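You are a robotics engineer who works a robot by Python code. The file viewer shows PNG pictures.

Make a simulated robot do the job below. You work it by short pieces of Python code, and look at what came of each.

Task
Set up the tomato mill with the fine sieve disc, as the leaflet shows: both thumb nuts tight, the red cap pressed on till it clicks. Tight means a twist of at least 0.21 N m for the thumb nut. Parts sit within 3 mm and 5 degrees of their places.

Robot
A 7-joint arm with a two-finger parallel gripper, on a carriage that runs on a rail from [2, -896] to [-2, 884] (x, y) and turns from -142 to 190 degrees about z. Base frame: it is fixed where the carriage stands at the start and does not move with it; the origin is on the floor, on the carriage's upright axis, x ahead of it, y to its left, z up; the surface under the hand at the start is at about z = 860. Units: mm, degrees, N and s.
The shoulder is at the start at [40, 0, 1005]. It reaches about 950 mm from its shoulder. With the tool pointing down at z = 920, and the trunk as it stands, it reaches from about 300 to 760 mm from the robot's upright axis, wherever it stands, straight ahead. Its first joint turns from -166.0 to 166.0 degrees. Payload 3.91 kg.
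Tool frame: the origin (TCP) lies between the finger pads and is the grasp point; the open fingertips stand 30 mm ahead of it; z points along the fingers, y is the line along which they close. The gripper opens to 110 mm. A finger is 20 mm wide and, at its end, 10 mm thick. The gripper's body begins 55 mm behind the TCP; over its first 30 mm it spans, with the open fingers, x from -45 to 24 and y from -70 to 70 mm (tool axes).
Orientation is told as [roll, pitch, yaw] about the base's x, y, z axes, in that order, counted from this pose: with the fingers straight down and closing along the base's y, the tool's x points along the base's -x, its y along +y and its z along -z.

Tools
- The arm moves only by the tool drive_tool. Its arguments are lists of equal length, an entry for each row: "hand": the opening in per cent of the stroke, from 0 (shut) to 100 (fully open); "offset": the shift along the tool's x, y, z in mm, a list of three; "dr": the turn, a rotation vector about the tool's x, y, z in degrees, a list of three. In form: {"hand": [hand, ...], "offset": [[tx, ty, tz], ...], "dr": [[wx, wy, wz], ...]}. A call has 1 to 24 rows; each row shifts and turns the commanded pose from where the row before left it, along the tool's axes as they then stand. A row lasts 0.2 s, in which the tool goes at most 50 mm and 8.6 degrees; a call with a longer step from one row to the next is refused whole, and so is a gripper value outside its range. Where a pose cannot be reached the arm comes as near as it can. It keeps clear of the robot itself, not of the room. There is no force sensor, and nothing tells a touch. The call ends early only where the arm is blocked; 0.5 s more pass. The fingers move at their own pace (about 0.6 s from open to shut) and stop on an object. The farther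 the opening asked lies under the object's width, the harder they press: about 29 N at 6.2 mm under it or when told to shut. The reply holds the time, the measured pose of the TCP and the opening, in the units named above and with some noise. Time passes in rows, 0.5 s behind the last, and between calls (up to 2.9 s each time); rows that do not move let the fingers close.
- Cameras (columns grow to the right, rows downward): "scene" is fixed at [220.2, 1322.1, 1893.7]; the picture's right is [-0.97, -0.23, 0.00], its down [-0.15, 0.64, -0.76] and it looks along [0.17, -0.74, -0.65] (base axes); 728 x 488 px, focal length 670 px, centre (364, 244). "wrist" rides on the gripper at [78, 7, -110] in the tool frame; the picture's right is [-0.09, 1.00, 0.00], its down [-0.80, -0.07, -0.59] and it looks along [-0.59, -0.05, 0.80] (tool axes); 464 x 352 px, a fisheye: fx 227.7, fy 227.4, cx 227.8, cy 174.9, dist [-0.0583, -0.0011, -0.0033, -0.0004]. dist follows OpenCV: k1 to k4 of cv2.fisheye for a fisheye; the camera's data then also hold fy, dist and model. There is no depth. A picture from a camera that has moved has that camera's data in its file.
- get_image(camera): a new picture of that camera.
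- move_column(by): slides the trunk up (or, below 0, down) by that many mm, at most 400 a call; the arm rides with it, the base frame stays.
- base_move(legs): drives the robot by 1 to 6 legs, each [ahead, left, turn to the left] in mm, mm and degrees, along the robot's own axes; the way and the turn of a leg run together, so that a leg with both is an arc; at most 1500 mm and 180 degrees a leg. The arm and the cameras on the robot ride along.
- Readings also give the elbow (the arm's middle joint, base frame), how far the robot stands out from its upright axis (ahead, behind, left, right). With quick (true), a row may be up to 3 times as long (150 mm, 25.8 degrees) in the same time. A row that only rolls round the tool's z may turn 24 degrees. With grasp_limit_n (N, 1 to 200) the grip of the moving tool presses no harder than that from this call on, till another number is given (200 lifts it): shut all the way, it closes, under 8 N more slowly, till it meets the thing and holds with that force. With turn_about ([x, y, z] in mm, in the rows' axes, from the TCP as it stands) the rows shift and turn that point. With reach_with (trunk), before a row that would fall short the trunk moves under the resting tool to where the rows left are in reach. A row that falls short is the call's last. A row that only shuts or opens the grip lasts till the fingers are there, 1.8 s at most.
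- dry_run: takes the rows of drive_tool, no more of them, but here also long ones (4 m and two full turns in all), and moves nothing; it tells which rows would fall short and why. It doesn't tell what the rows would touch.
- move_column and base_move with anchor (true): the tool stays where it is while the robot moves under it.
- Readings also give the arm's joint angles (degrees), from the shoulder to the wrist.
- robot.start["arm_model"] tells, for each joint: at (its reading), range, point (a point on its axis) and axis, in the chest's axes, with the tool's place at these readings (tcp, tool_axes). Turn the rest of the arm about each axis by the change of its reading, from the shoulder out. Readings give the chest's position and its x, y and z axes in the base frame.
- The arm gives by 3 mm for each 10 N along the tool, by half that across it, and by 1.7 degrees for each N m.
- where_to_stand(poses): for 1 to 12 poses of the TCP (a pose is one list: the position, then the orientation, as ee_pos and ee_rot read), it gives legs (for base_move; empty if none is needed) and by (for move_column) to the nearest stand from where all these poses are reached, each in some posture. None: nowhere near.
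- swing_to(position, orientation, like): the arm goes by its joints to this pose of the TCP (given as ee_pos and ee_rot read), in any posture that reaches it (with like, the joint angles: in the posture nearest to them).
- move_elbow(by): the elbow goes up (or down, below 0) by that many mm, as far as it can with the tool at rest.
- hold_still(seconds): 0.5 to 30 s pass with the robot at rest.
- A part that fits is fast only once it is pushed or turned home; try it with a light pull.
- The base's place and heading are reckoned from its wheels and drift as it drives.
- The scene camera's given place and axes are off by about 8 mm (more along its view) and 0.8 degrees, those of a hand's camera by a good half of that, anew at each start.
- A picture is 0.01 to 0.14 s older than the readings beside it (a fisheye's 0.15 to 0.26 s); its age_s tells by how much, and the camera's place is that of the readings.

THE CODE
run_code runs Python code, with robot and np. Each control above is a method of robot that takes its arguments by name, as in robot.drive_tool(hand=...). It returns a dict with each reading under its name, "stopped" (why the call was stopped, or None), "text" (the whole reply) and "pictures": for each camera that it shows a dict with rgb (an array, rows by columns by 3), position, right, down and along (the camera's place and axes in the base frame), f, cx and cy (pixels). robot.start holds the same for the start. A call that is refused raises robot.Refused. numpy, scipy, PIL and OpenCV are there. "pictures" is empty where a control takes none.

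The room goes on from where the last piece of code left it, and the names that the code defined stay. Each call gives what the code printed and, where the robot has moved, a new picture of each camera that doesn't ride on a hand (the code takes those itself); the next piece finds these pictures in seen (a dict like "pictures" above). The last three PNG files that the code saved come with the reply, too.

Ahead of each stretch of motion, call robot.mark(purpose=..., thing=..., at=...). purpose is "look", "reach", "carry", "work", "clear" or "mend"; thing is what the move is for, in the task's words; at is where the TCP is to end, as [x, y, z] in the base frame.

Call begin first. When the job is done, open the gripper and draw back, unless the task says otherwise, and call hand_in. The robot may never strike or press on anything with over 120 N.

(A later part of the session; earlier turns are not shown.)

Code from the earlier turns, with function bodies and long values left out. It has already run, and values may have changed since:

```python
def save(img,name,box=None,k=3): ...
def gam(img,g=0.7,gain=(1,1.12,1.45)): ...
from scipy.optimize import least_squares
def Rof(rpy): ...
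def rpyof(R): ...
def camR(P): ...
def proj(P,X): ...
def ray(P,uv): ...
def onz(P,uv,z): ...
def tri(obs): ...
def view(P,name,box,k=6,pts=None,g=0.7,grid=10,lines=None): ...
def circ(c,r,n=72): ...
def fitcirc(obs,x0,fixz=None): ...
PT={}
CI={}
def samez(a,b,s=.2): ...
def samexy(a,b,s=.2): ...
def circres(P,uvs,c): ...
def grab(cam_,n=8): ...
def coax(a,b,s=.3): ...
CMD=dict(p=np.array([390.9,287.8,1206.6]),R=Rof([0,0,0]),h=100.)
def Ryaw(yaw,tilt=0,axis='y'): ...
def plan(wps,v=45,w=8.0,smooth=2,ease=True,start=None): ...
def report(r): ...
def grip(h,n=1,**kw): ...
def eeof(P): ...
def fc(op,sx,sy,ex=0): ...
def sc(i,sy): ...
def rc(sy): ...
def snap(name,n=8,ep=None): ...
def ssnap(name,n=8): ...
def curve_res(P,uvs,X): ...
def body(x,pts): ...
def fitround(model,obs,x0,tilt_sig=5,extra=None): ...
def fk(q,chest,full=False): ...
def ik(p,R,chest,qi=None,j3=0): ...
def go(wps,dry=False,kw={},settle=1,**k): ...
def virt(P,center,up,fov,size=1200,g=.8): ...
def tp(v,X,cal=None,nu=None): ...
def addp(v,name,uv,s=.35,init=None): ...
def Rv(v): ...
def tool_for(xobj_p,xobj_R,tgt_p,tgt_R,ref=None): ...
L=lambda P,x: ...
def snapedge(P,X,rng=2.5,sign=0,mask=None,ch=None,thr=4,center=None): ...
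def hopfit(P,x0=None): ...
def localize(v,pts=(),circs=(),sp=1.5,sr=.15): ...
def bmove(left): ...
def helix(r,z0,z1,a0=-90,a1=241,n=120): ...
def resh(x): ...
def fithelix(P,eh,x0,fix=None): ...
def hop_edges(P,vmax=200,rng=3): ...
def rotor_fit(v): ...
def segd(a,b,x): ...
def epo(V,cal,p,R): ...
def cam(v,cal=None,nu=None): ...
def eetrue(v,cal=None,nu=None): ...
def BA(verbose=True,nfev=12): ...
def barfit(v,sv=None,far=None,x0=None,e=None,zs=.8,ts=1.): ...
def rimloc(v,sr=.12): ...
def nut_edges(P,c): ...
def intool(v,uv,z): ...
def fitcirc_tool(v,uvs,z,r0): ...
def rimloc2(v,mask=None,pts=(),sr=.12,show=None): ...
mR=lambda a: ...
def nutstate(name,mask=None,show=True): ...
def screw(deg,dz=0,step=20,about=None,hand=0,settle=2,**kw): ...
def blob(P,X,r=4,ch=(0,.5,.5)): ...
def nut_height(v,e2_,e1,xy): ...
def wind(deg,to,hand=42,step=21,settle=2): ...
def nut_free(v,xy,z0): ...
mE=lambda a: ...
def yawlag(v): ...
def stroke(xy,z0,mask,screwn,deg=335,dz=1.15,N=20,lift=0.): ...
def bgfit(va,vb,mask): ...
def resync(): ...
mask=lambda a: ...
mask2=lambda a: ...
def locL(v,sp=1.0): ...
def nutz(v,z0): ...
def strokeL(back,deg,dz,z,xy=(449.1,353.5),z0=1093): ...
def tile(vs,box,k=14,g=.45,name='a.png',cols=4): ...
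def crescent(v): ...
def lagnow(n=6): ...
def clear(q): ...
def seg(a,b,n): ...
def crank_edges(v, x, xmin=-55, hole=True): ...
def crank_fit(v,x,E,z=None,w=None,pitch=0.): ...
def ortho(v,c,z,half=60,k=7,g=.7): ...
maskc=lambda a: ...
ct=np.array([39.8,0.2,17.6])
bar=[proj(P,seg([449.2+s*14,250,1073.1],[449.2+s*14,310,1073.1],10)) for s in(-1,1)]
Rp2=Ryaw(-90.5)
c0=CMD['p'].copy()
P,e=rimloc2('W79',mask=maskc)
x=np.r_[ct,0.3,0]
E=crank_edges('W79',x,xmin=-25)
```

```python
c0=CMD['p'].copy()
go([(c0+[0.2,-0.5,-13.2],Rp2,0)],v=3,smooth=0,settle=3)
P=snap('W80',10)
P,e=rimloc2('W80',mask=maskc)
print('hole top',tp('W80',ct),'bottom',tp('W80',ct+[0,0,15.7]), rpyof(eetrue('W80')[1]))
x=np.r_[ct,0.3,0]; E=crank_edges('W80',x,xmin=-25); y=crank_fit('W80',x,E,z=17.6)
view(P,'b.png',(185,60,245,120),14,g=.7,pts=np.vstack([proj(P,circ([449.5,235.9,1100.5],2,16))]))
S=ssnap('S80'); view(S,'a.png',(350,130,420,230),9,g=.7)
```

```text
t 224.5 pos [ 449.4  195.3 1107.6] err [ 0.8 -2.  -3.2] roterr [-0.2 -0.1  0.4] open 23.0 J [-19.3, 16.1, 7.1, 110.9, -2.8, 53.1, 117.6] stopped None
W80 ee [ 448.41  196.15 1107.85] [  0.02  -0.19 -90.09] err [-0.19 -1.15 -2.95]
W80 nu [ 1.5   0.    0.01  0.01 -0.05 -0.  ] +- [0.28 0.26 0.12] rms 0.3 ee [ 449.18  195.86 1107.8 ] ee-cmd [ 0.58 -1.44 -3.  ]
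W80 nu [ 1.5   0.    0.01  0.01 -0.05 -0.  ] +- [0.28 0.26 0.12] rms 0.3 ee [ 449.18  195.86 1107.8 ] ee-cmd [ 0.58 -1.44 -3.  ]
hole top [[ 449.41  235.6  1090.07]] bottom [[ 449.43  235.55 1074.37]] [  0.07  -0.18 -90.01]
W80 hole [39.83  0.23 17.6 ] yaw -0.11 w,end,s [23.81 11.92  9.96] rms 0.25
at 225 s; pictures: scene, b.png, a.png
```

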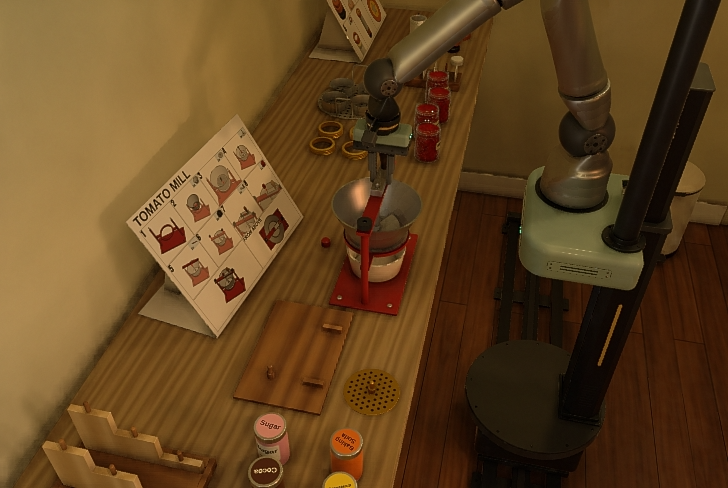

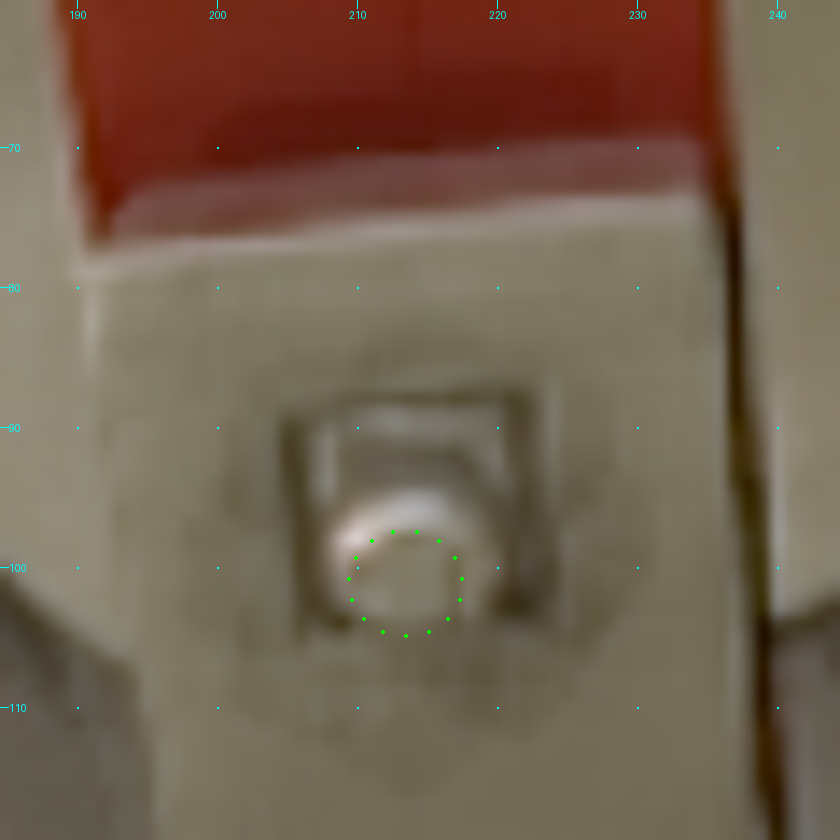

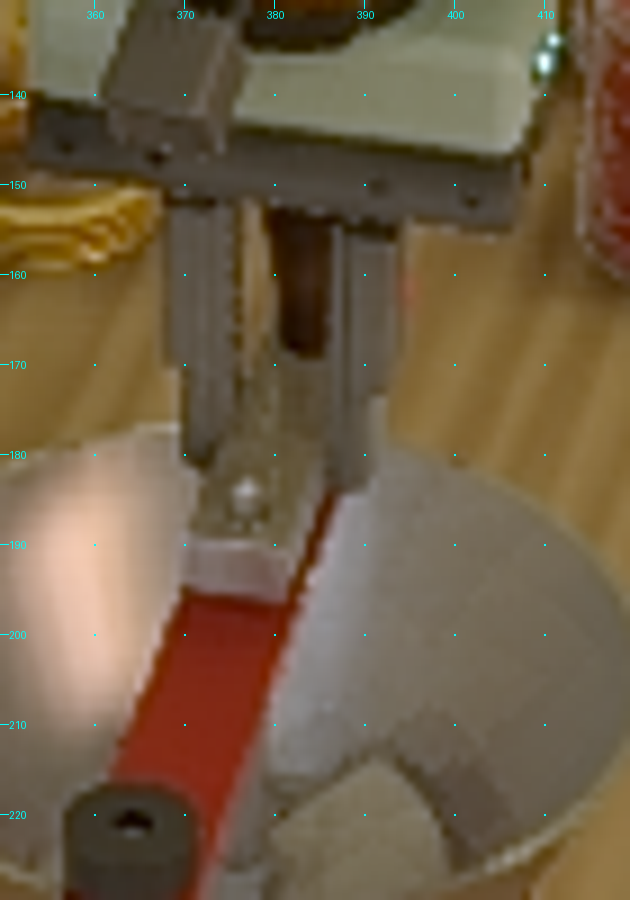

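```python
S=cam('S80')
A=np.array([663,97,865.]);B=np.array([718,516,865.]); e=(B-A)/np.linalg.norm(B-A)
print(proj(S,np.array([A,B])))
for uv,Q in [((237,114),A),((127,221),B)]:
    d=ray(S,uv)[0]; o=S['position']; t=((Q-o)@e)/(d@e); T=o+t*d; print(T,T-Q)
for v in ['W35','W36','W77','W80','W59','W63']:
    print(v,proj(cam(v),[581.6,182.2,876.6]))
view(cam('W80'),'a.png',(0,0,464,352),2,g=.6,grid=50)
view(cam('W77'),'b.png',(340,20,464,220),5,g=.8,grid=20)
```

```text
[[303.2  216.  ]
 [216.68 337.7 ]]
[ 811.4    77.52 1120.93] [148.4  -19.48 255.93]
[ 860.85  497.25 1129.07] [142.85 -18.75 264.07]
W35 [[126.97 144.02]]
W36 [[105.2  179.31]]
W77 [[303.92  83.07]]
W80 [[312.26  87.73]]
W59 [[349.78  73.43]]
W63 [[299.75 172.47]]
at 225 s; pictures: a.png, b.png
```

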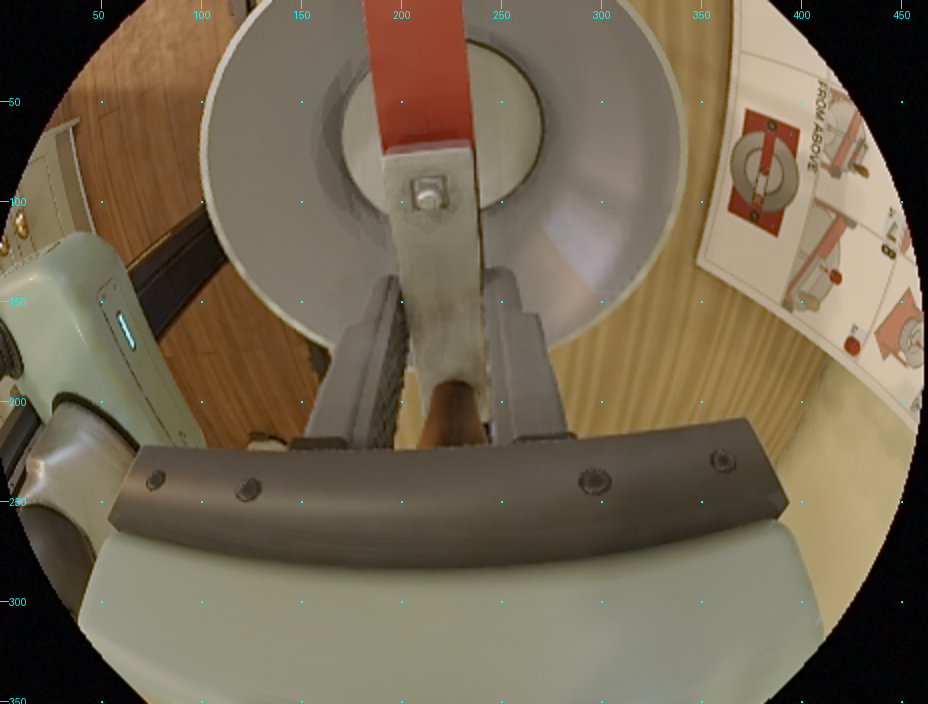

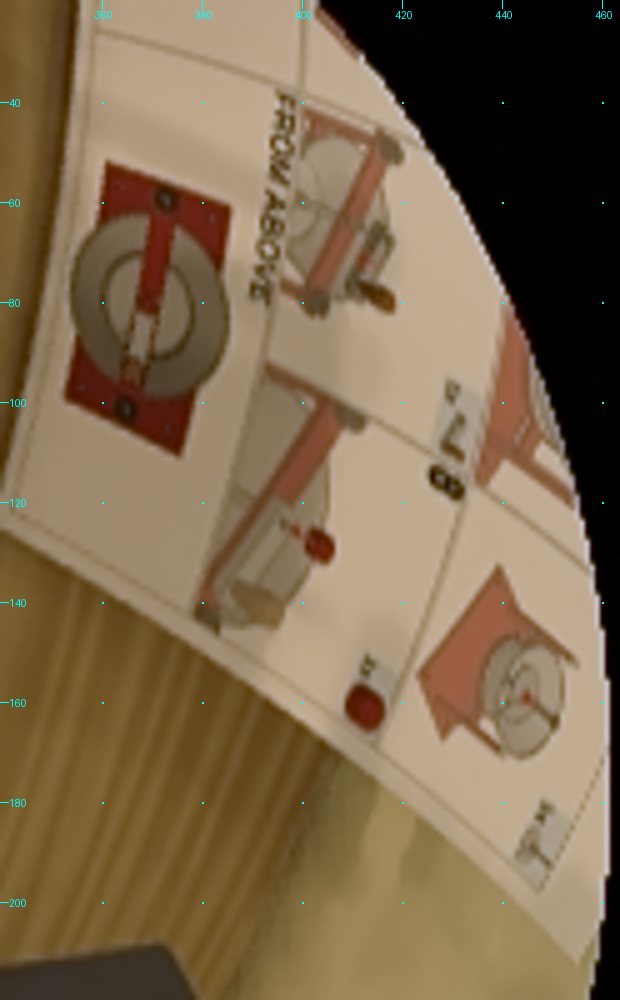

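```python
robot.mark(purpose='clear',thing='crank',at=[449,196,1175])
grip(37,1)
Pq=snap('W81',6)
Rq=Ryaw(158); uq=Rq[:,0]; C=np.array([581.6,182.2,0.])
robot.mark(purpose='reach',thing='red cap',at=[583,182,893])
go([(CMD['p']+[0,0,78],Ryaw(-86),37),([530,186,1190],Ryaw(10),37),(C+uq*22+[0,1.5,1150],Ryaw(100),37),(C+uq*22+[0,1.5,1060],Rq,37),(C+uq*22+[0,1.5,965],Rq,37),(C+uq*14+[0,1.5,932],Rq,37)],v=36,w=8.3,settle=3)
P=snap('W82',10); S=ssnap('S82')
view(P,'a.png',(0,0,464,352),2,g=.6,grid=50)
view(P,'b.png',(190,115,260,185),12,g=.7,pts=np.vstack([proj(P,circ(CI['caps'],11.15,24)),proj(P,circ(CI['capt'],7.1,16))]))
view(S,'c.png',(290,120,420,270),6,g=.7)
```

```text
t 225.1 pos [ 449.5  195.3 1107.7] err [ 0.9 -2.  -3.1] roterr [-0.2 -0.2  0.4] open 40.2 J [-19.3, 16.1, 7.1, 110.9, -2.8, 53.1, 117.6] stopped None
W81 ee [ 448.53  196.17 1107.94] [  0.02  -0.18 -90.09] err [-0.07 -1.13 -2.86]
t 233.7 pos [595.  176.  929.4] err [ 0.42 -2.46 -2.6 ] roterr [-0.41  0.05  0.6 ] open 40.2 J [7.8, 55.4, 39.2, 88.5, -41.9, 51.7, -112.7] stopped None
W82 ee [596.47 179.2  929.3 ] [  0.21   0.13 158.62] err [ 1.89  0.75 -2.7 ]
at 234 s; pictures: scene, a.png, b.png, c.png
```

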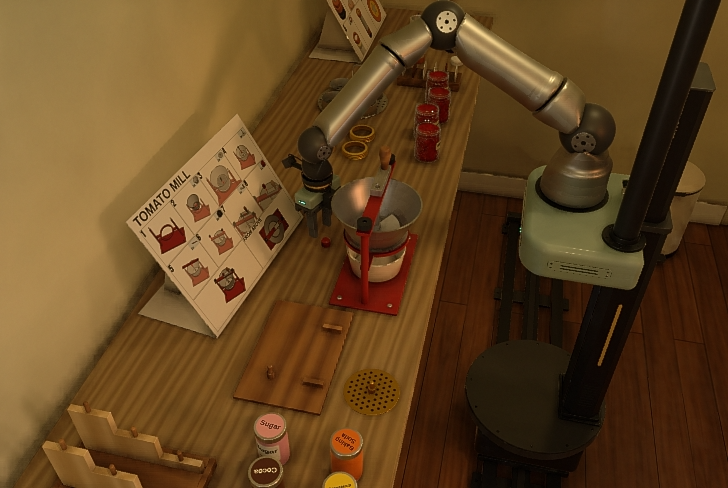

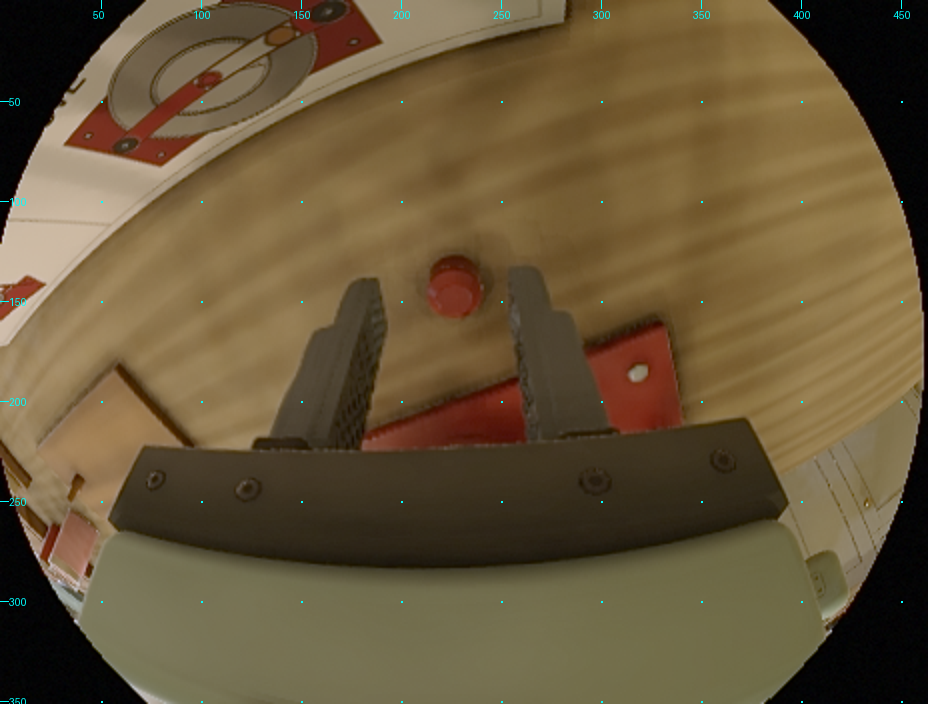

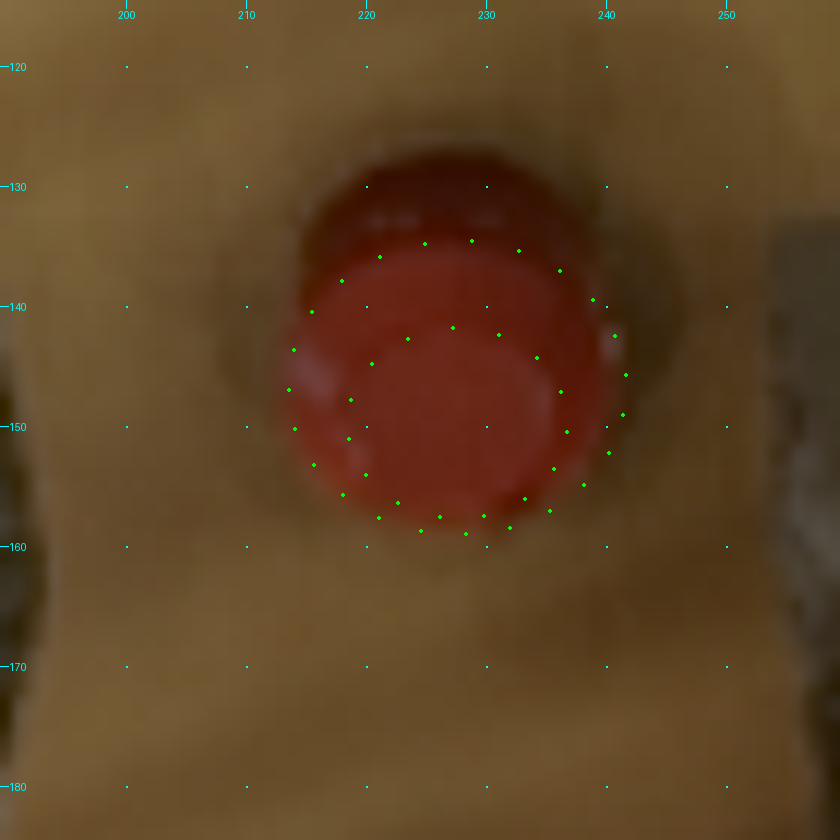

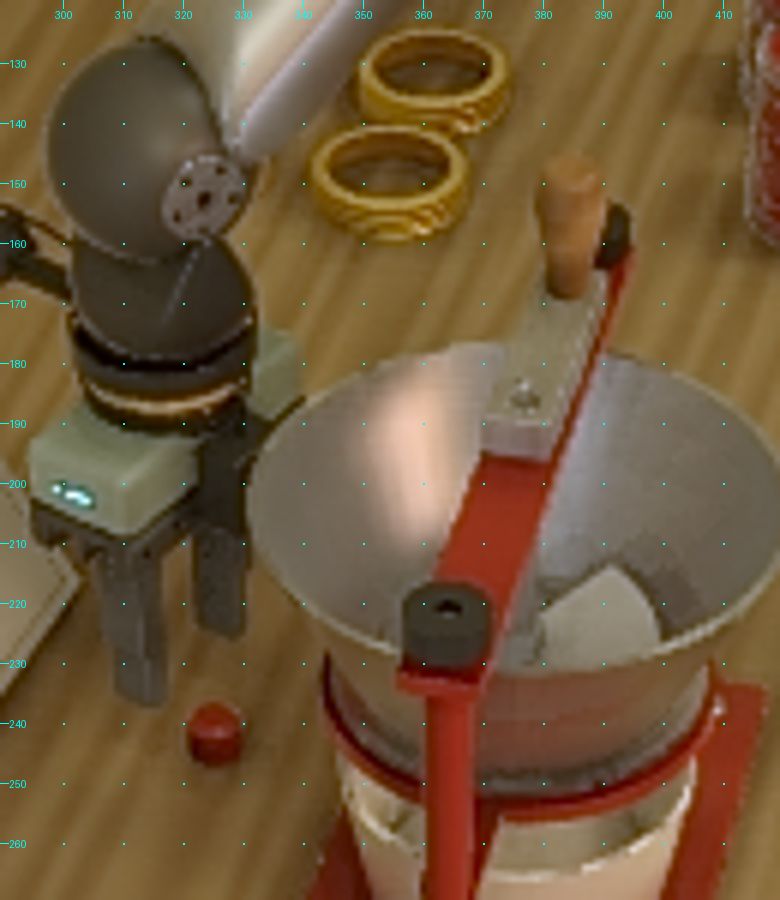

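```python
u0=proj(P,CI['capt'][:3])[0]+[-0.9,-0.2]
b4=blob(P,'screw4',7); print(b4,proj(P,PT['screw4']))
P=localize('W82',pts=[(CI['capt'][:3],u0,.4),('screw4',b4,.7)])
p,R=eetrue('W82'); q=R.T@(CI['capt'][:3]-p); print('cap top in tool',q)
want=np.array([-0.8,0,15.8])
go([(CMD['p']+R@((q-want)*[.7,.7,.55]),Rq,37),(CMD['p']+R@(q-want),Rq,37)],v=14,settle=2)
P=snap('W83',10)
print(tp('W83',[0,0,29.7]))
view(P,'b.png',(185,115,260,190),12,g=.7,pts=np.vstack([proj(P,circ(CI['caps'],11.15,24)),proj(P,circ(CI['capt'],7.1,16))]))
```

```text
[318.15 186.51] [[319.99 186.52]]
W82 nu [-0.03 -0.83  0.82 -0.01  0.    0.04] +- [0.74 0.47 1.28] rms 0.45 ee [595.73 178.28 930.05] ee-cmd [ 1.15 -0.18 -1.95]
cap top in tool [-14.73   1.25  53.44]
t 235.0 pos [581.5 181.3 891.3] err [ 0.33 -0.88 -3.03] roterr [-0.41  0.05  0.7 ] open 40.2 J [7.0, 57.9, 37.9, 91.1, -45.4, 47.6, -109.0] stopped None
W83 ee [582.14 181.63 890.62] [  0.43   0.02 158.75] err [ 0.96 -0.55 -3.71]
[[581.35 181.3  860.86]]
at 235 s; pictures: scene, b.png
```

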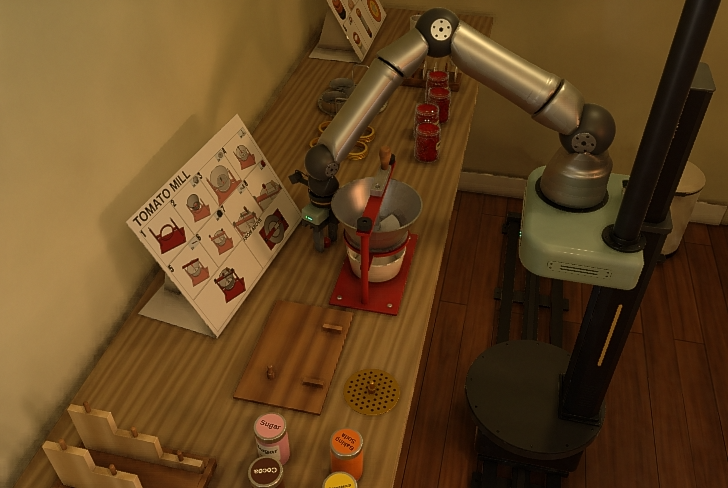

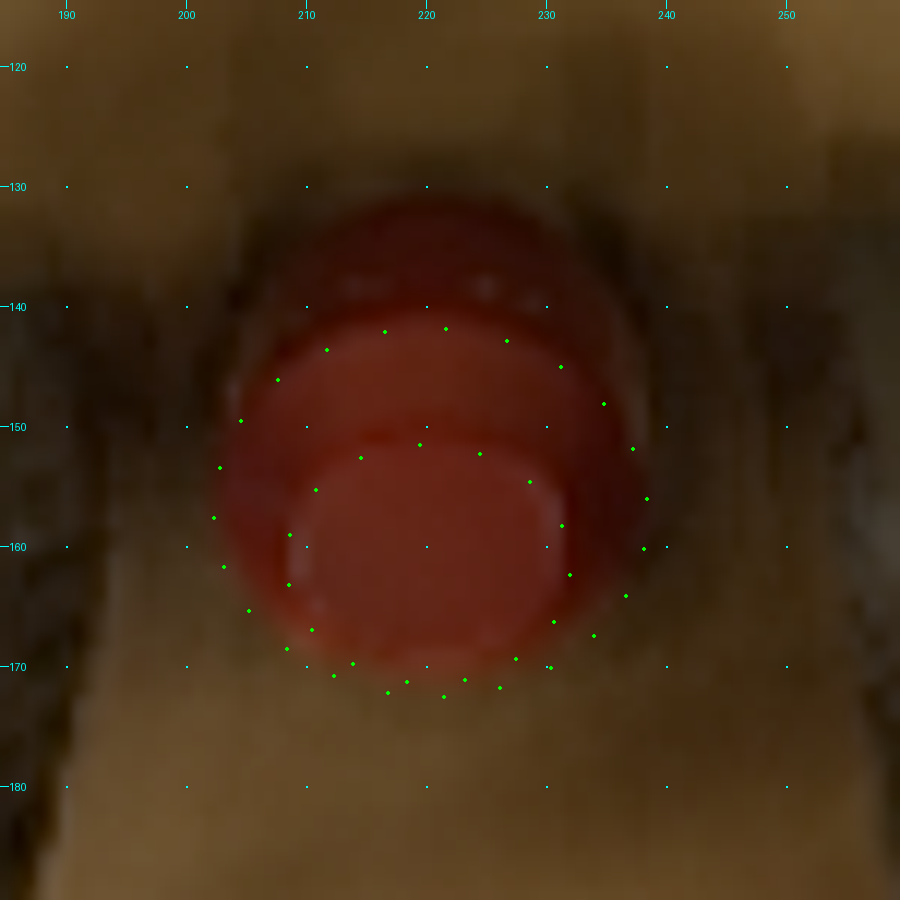

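```python
r=grip(0,1,grasp_limit_n=200)
P=snap('W84',10)
view(P,'b.png',(185,115,260,190),12,g=.6)
if 19<r['opening']<24:
    robot.mark(purpose='carry',thing='red cap',at=[449.5,236,1122])
    go([(C+uq*6+[0,1,915],Rq,0),(C+uq*22+[0,1.5,962],Rq,0),(C+uq*22+[0,1.5,1075],Rq,0),([545,205,1155],Rq,0),([448.8,237.5,1148],Rq,0)],v=36,settle=3)
    P=snap('W85',10); S=ssnap('S85')
    view(P,'a.png',(0,0,464,352),2,g=.6,grid=50)
    view(P,'c.png',(185,100,265,190),11,g=.7)
```

```text
t 235.6 pos [581.5 181.2 891.2] err [ 0.33 -0.98 -3.13] roterr [-0.41  0.05  0.7 ] open 20.7 J [6.9, 57.9, 37.9, 91.1, -45.4, 47.6, -109.0] stopped None
W84 ee [582.14 181.63 890.62] [  0.43   0.02 158.76] err [ 0.96 -0.55 -3.71]
t 238.7 pos [ 447.5  235.7 1143.4] err [-1.3 -1.8 -4.6] roterr [-0.41  0.05  0.7 ] open 20.7 J [14.9, 24.9, 57.0, 104.7, -23.5, 63.5, -108.4] stopped None
W85 ee [ 448.28  237.25 1143.06] [  0.27   0.   158.65] err [-0.52 -0.25 -4.94]
at 239 s; pictures: scene, b.png, a.png, c.png
```

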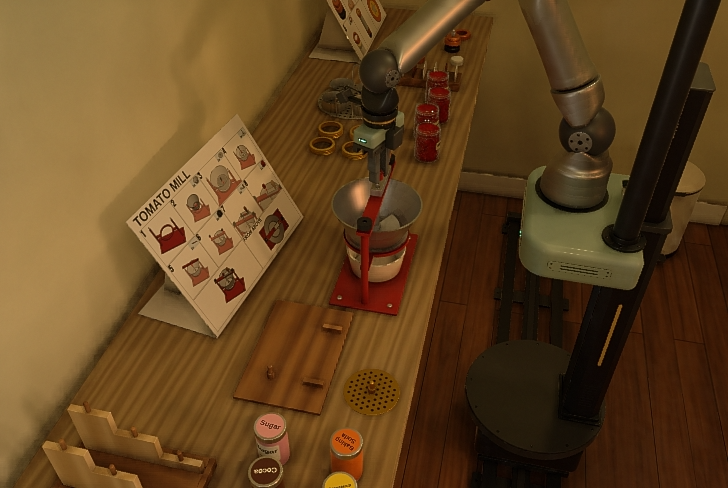

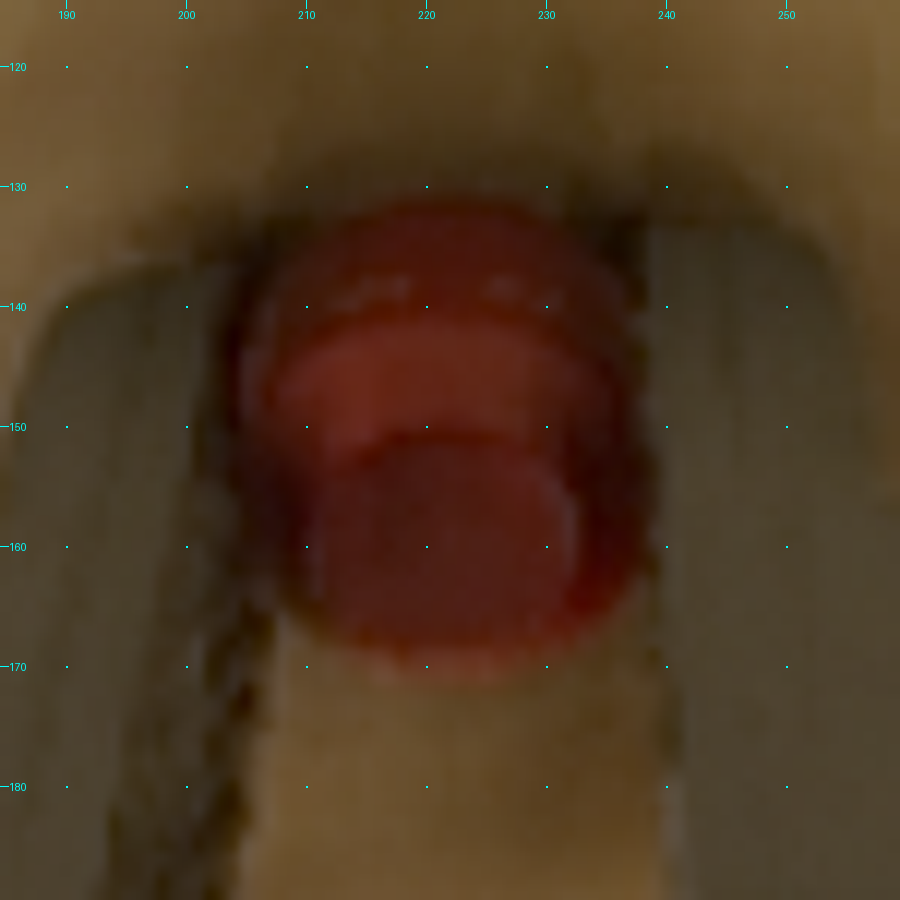

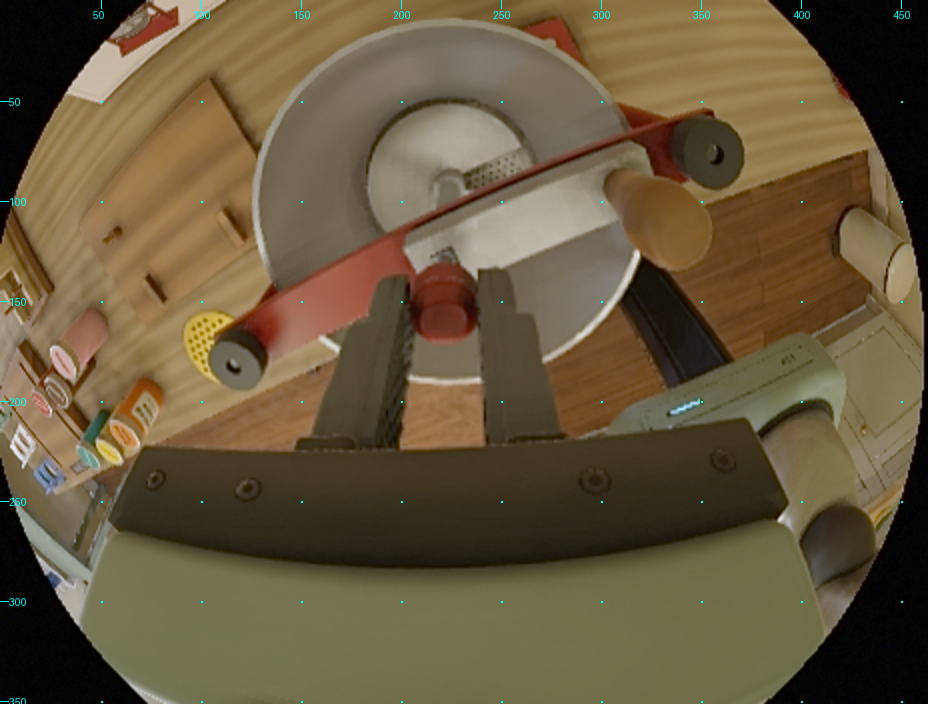

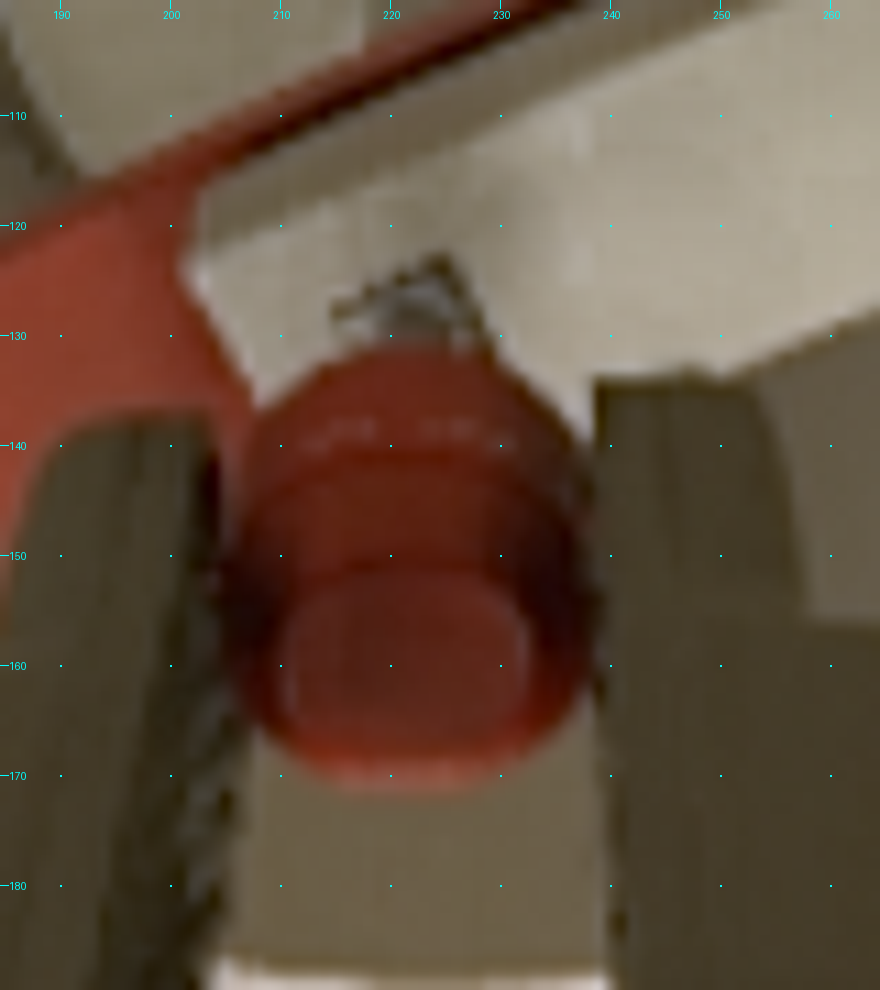

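```python
maskp=lambda a:a[1]<120 and not(a[0]>295 and a[1]>45)  or (a[0]<145 and a[1]<135)
P,e=rimloc2('W85',mask=maskp)
view(P,'a.png',(110,0,380,200),3.5,g=.6,pts=e)
def cap_edges(v,c):
    # c: top centre in tool
    P=cam(v); p,R=eetrue(v); W=lambda z,r,n:p+(circ(np.array(c)+[0,0,z],r,n)[:-1])@R.T
    red=(1,-.5,-.5)
    u=proj(P,p+R@c)[0]
    b=snapedge(P,W(16.9,11.1,40),rng=2,sign=-1,thr=1.5,ch=(0,-.5,-.5),mask=lambda a:a[1]<u[1]-22 and abs(a[0]-u[0])>7)
    s=snapedge(P,W(4.5,11.1,40),rng=2,sign=1,thr=1.5,ch=(0,.5,.5),mask=lambda a:a[1]>u[1]+4)
    return b,s
for z in (14.3,15.0,15.7):
    b,s=cap_edges('W85',[0,0,z])
    X=np.array([intool('W85',u,z+16.9) for u in b]); Y=np.array([intool('W85',u,z+4.5) for u in s]); Z=np.vstack([X,Y])
    r=least_squares(lambda x:np.hypot(Z[:,0]-x[0],Z[:,1]-x[1])-x[2],[0,0,11]); print(z,r.x,len(b),len(s),'top flat',intool('W85',(221.3,160.0),z))
kt=np.array([0.2,0,15.0])
print('cap bottom',tp('W85',kt+[0,0,16.9]))
sq=np.array([449.5,235.8,1090.1])+np.array([[1,1,0],[1,-1,0],[-1,-1,0],[-1,1,0],[1,0,0]])*4.5
view(P,'c.png',(185,100,265,190),11,g=.7,pts=np.vstack([b,s,proj(P,sq),proj(P,circ([449.5,235.8,1090.1],3,12))]))
```

```text
W85 nu [-0.08 -0.55  0.55 -0.01 -0.01 -0.  ] +- [0.27 0.27 0.55] rms 0.9 ee [ 447.41  236.41 1143.54] ee-cmd [-1.39 -1.09 -4.46]
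W85 nu [-0.11 -0.56  0.76 -0.   -0.   -0.  ] +- [0.27 0.27 0.55] rms 0.26 ee [ 447.38  236.39 1143.76] ee-cmd [-1.42 -1.11 -4.24]
14.3 [ 0.99 -0.1  11.18] 6 9 top flat [ 0.88 -0.06 14.3 ]
15.0 [ 0.67 -0.18 11.22] 6 10 top flat [ 0.44 -0.13 15.  ]
15.7 [ 0.58 -0.19 11.25] 7 13 top flat [-0.  -0.2 15.7]
cap bottom [[ 447.51  236.18 1111.86]]
at 239 s; pictures: a.png, c.png
```

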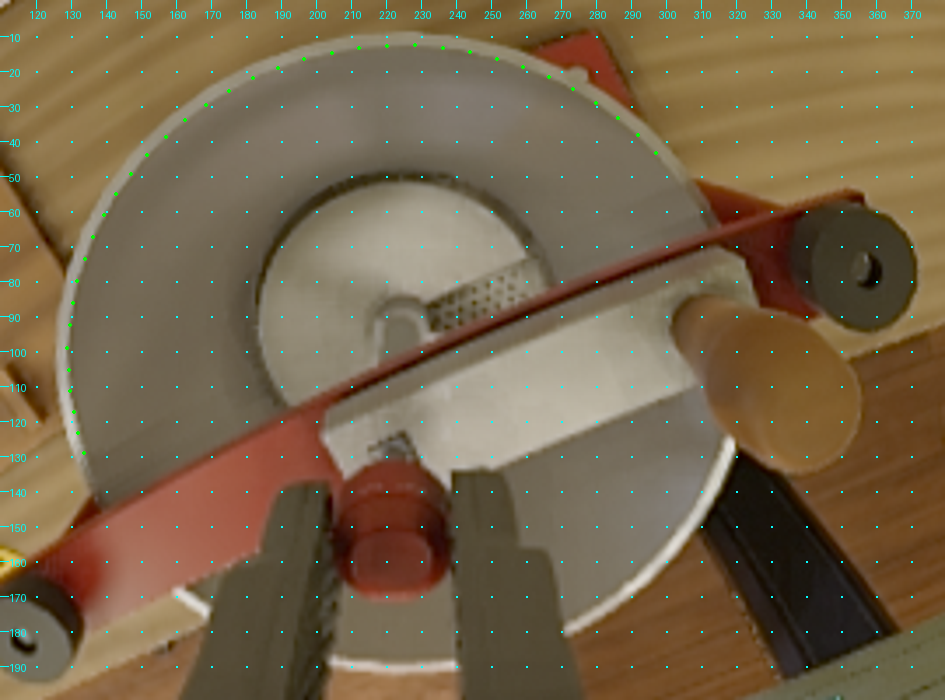

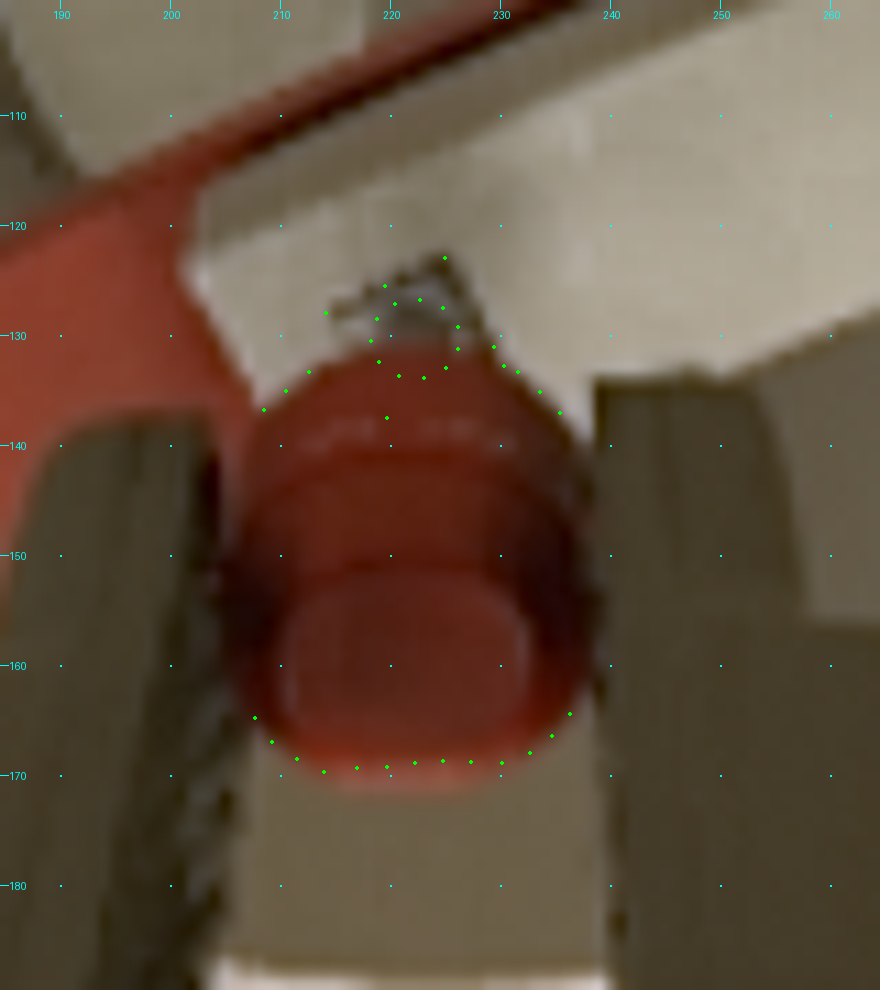

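```python
kt=np.array([0.4,-0.1,15.0]); c0=CMD['p'].copy()
go([(c0+[1.8,-0.3,-9],Rq,0)],v=3.5,smooth=0,settle=3)
P=snap('W86',10)
P,e=rimloc2('W86',mask=maskp)
print('cap bottom',tp('W86',kt+[0,0,16.9]))
view(P,'c.png',(185,100,265,190),11,g=.7,pts=np.vstack([proj(P,sq),proj(P,circ([449.5,235.8,1090.1],3,12))]))
```

```text
t 240.2 pos [ 451.3  236.  1133.5] err [ 0.7 -1.2 -5.5] roterr [-0.41  0.05  0.7 ] open 20.7 J [14.3, 25.9, 56.3, 104.9, -24.4, 62.6, -107.9] stopped None
W86 ee [ 451.48  236.38 1135.88] [  0.33   0.06 158.75] err [ 0.88 -0.82 -3.12]
W86 nu [-0.15  0.24 -0.45  0.    0.   -0.  ] +- [0.25 0.26 0.55] rms 0.24 ee [ 450.54  236.33 1135.37] ee-cmd [-0.06 -0.87 -3.63]
W86 nu [-0.15  0.24 -0.45  0.    0.   -0.  ] +- [0.25 0.26 0.55] rms 0.24 ee [ 450.54  236.33 1135.37] ee-cmd [-0.06 -0.87 -3.63]
cap bottom [[ 450.91  236.1  1103.47]]
at 240 s; pictures: scene, c.png
```

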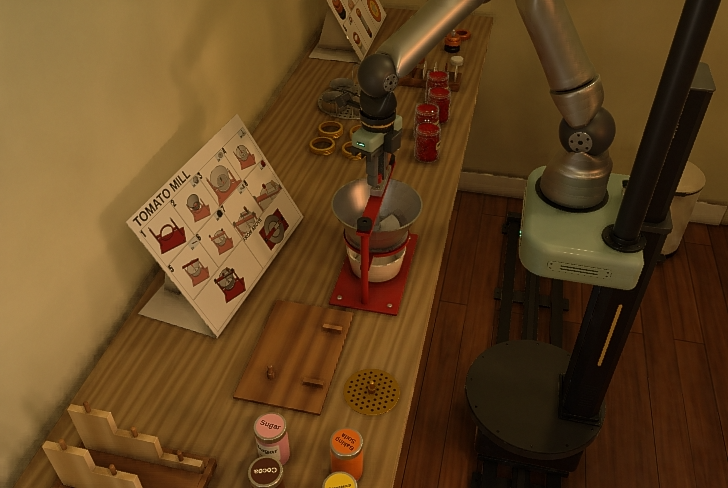

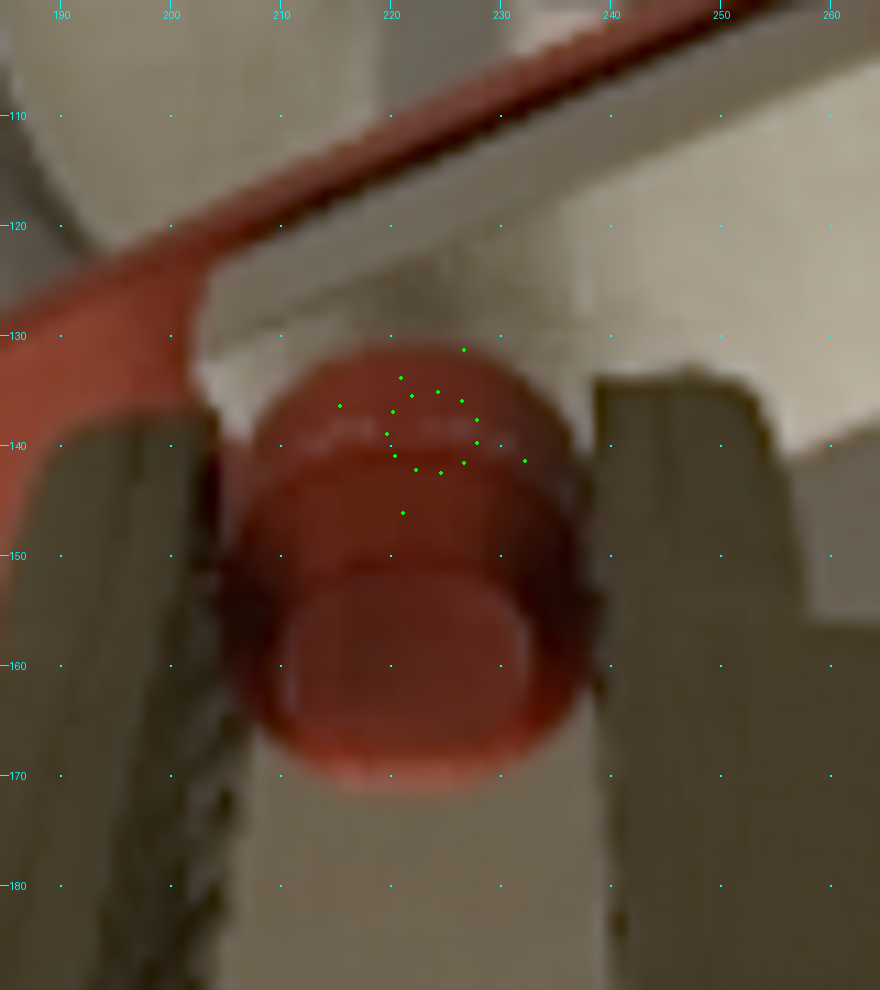

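```python
c0=CMD['p'].copy()
go([(c0+[-0.9,-0.2,-1.5],Rq,0),(c0+[-0.9,-0.2,-7.5],Rq,0)],v=2,smooth=0,settle=3)
def capstate(v):
    P=snap(v,10); P,e=rimloc2(v,mask=maskp)
    b,s=cap_edges(v,kt); X=np.array([intool(v,u,kt[2]+16.9) for u in b]); Y=np.array([intool(v,u,kt[2]+4.5) for u in s]); Z=np.vstack([X,Y])
    r=least_squares(lambda x:np.hypot(Z[:,0]-x[0],Z[:,1]-x[1])-x[2],[0,0,11])
    print('cap in tool',r.x,'cap bottom',tp(v,kt+[0,0,16.9]))
    view(P,'c.png',(185,100,265,190),11,g=.7,pts=np.vstack([b,s])); return P
P=capstate('W87')
```

```text
t 241.9 pos [ 449.5  237.1 1126.1] err [-0.2  0.1 -5.4] roterr [-0.33  0.24  0.6 ] open 20.7 J [13.9, 26.4, 55.9, 105.6, -24.9, 61.7, -107.5] stopped None
W87 ee [ 449.87  236.61 1127.22] [  0.45  -0.13 158.73] err [ 0.17 -0.39 -4.28]
W87 nu [ 0.15  0.29  0.14  0.   -0.    0.  ] +- [0.24 0.25 0.55] rms 0.23 ee [ 449.23  236.61 1127.3 ] ee-cmd [-0.47 -0.39 -4.2 ]
W87 nu [ 0.15  0.29  0.14  0.   -0.    0.  ] +- [0.24 0.25 0.55] rms 0.23 ee [ 449.23  236.61 1127.3 ] ee-cmd [-0.47 -0.39 -4.2 ]
cap in tool [ 0.89 -0.05 11.11] cap bottom [[ 449.48  236.35 1095.4 ]]
at 242 s; pictures: scene, c.png
```

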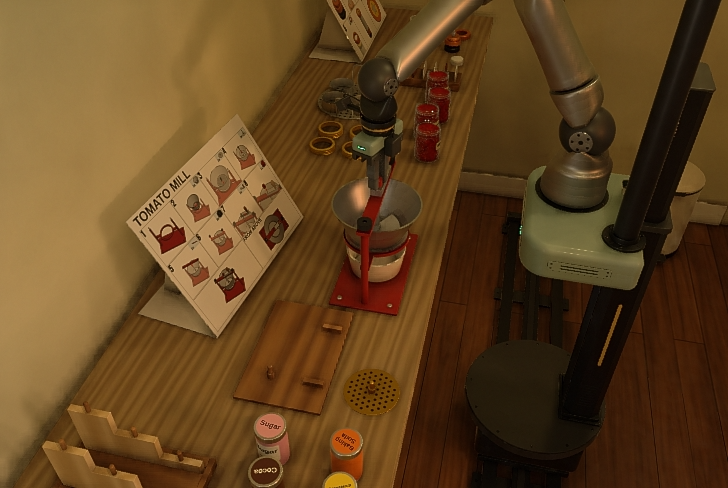

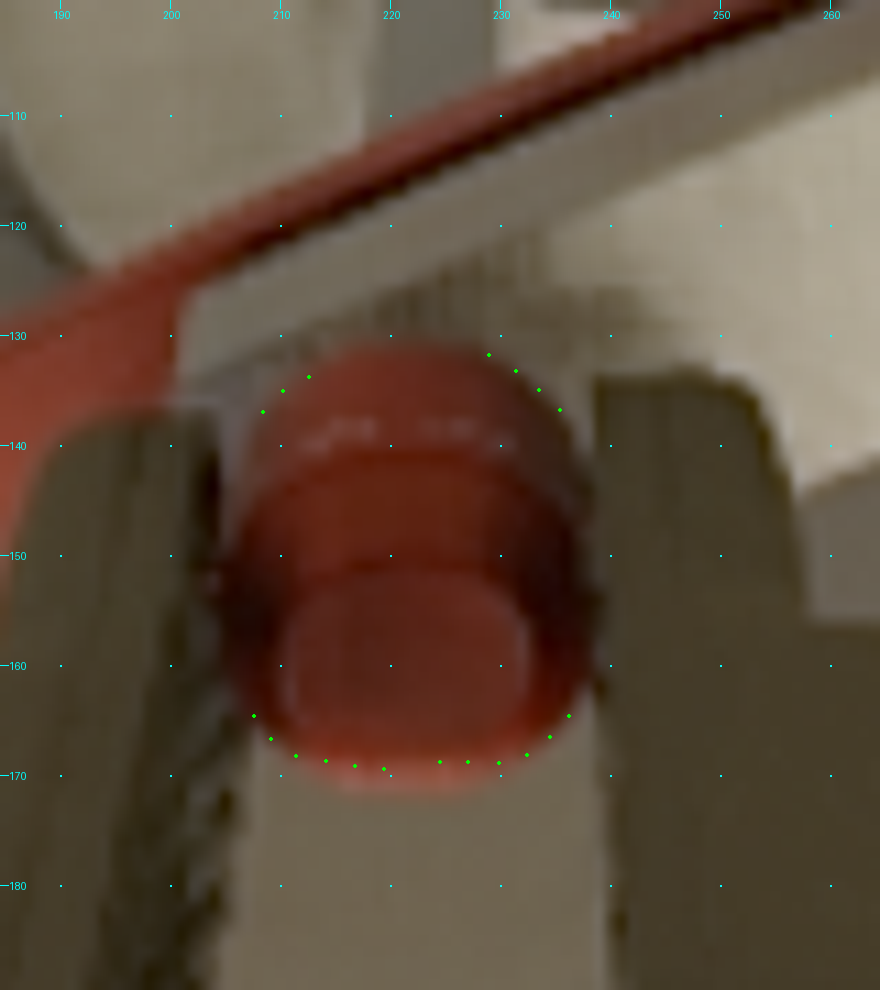

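```python
robot.mark(purpose='work',thing='red cap',at=[449.5,236,1122])
c0=CMD['p'].copy()
go([(c0+[0,-0.3,-9],Rq,0)],v=2.5,smooth=0,settle=2)
P=capstate('W88')
```

```text
t 243.4 pos [ 448.   236.2 1121.9] err [-1.7 -0.5 -0.6] roterr [-0.32  0.02  0.8 ] open 20.7 J [13.7, 26.7, 55.6, 106.2, -25.4, 60.7, -107.1] stopped None
W88 ee [ 449.27  236.65 1122.78] [  0.28   0.14 158.72] err [-0.43 -0.05  0.28]
W88 nu [-0.22  0.3  -0.55 -0.    0.    0.  ] +- [0.24 0.24 0.52] rms 0.24 ee [ 448.25  236.66 1122.16] ee-cmd [-1.45 -0.04 -0.34]
W88 nu [-0.22  0.3  -0.55 -0.    0.    0.  ] +- [0.24 0.24 0.52] rms 0.24 ee [ 448.25  236.66 1122.16] ee-cmd [-1.45 -0.04 -0.34]
cap in tool [ 1.08 -0.19 11.21] cap bottom [[ 448.68  236.43 1090.26]]
at 243 s; pictures: scene, c.png
```

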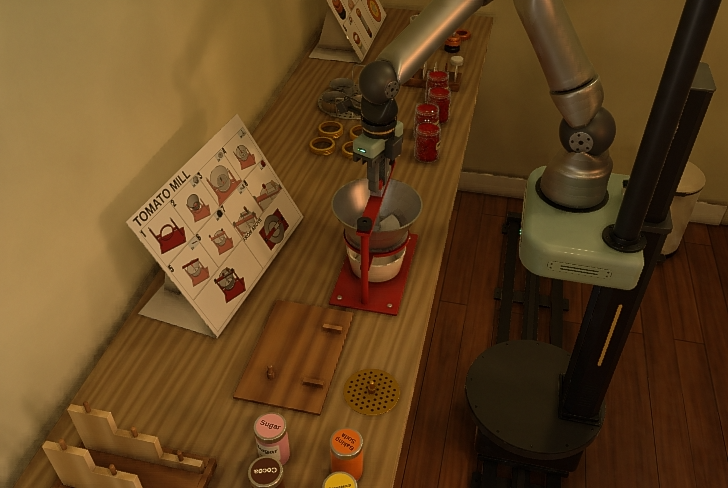

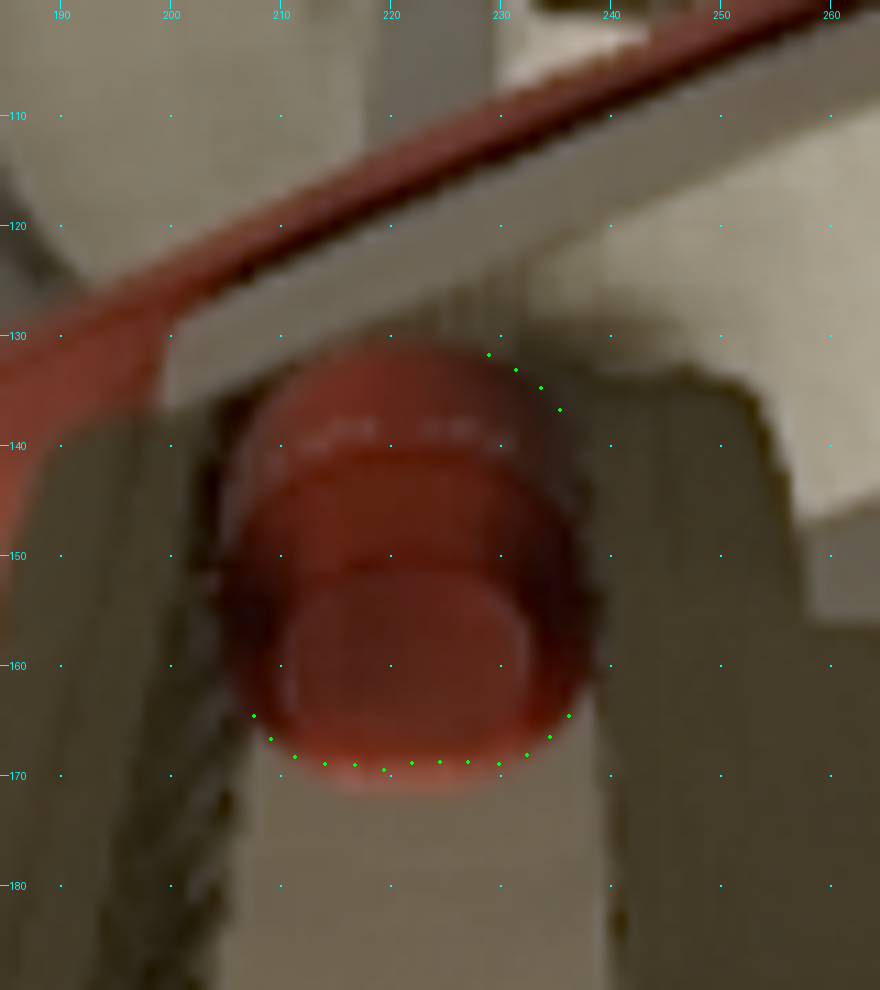

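```python
c1=CMD['p'].copy()
go([(c1+[0.4,0,-5.2],Rq,0)],v=2.5,smooth=0,settle=2)
P=capstate('W89')
```

```text
t 244.7 pos [ 448.1  236.6 1121.7] err [-2.  -0.1  4.4] roterr [-0.32  0.02  0.8 ] open 20.7 J [13.4, 26.9, 55.4, 106.0, -25.5, 60.8, -106.9] stopped None
W89 ee [ 449.34  237.01 1122.52] [  0.31   0.18 158.69] err [-0.76  0.31  5.22]
W89 nu [-0.2   0.26 -0.65 -0.01 -0.   -0.  ] +- [0.24 0.24 0.52] rms 0.31 ee [ 448.34  236.97 1121.8 ] ee-cmd [-1.76  0.27  4.5 ]
W89 nu [-0.2   0.26 -0.65 -0.01 -0.   -0.  ] +- [0.24 0.24 0.52] rms 0.31 ee [ 448.34  236.97 1121.8 ] ee-cmd [-1.76  0.27  4.5 ]
cap in tool [ 0.95 -0.3  11.3 ] cap bottom [[ 448.78  236.72 1089.9 ]]
at 245 s; pictures: scene, c.png
```

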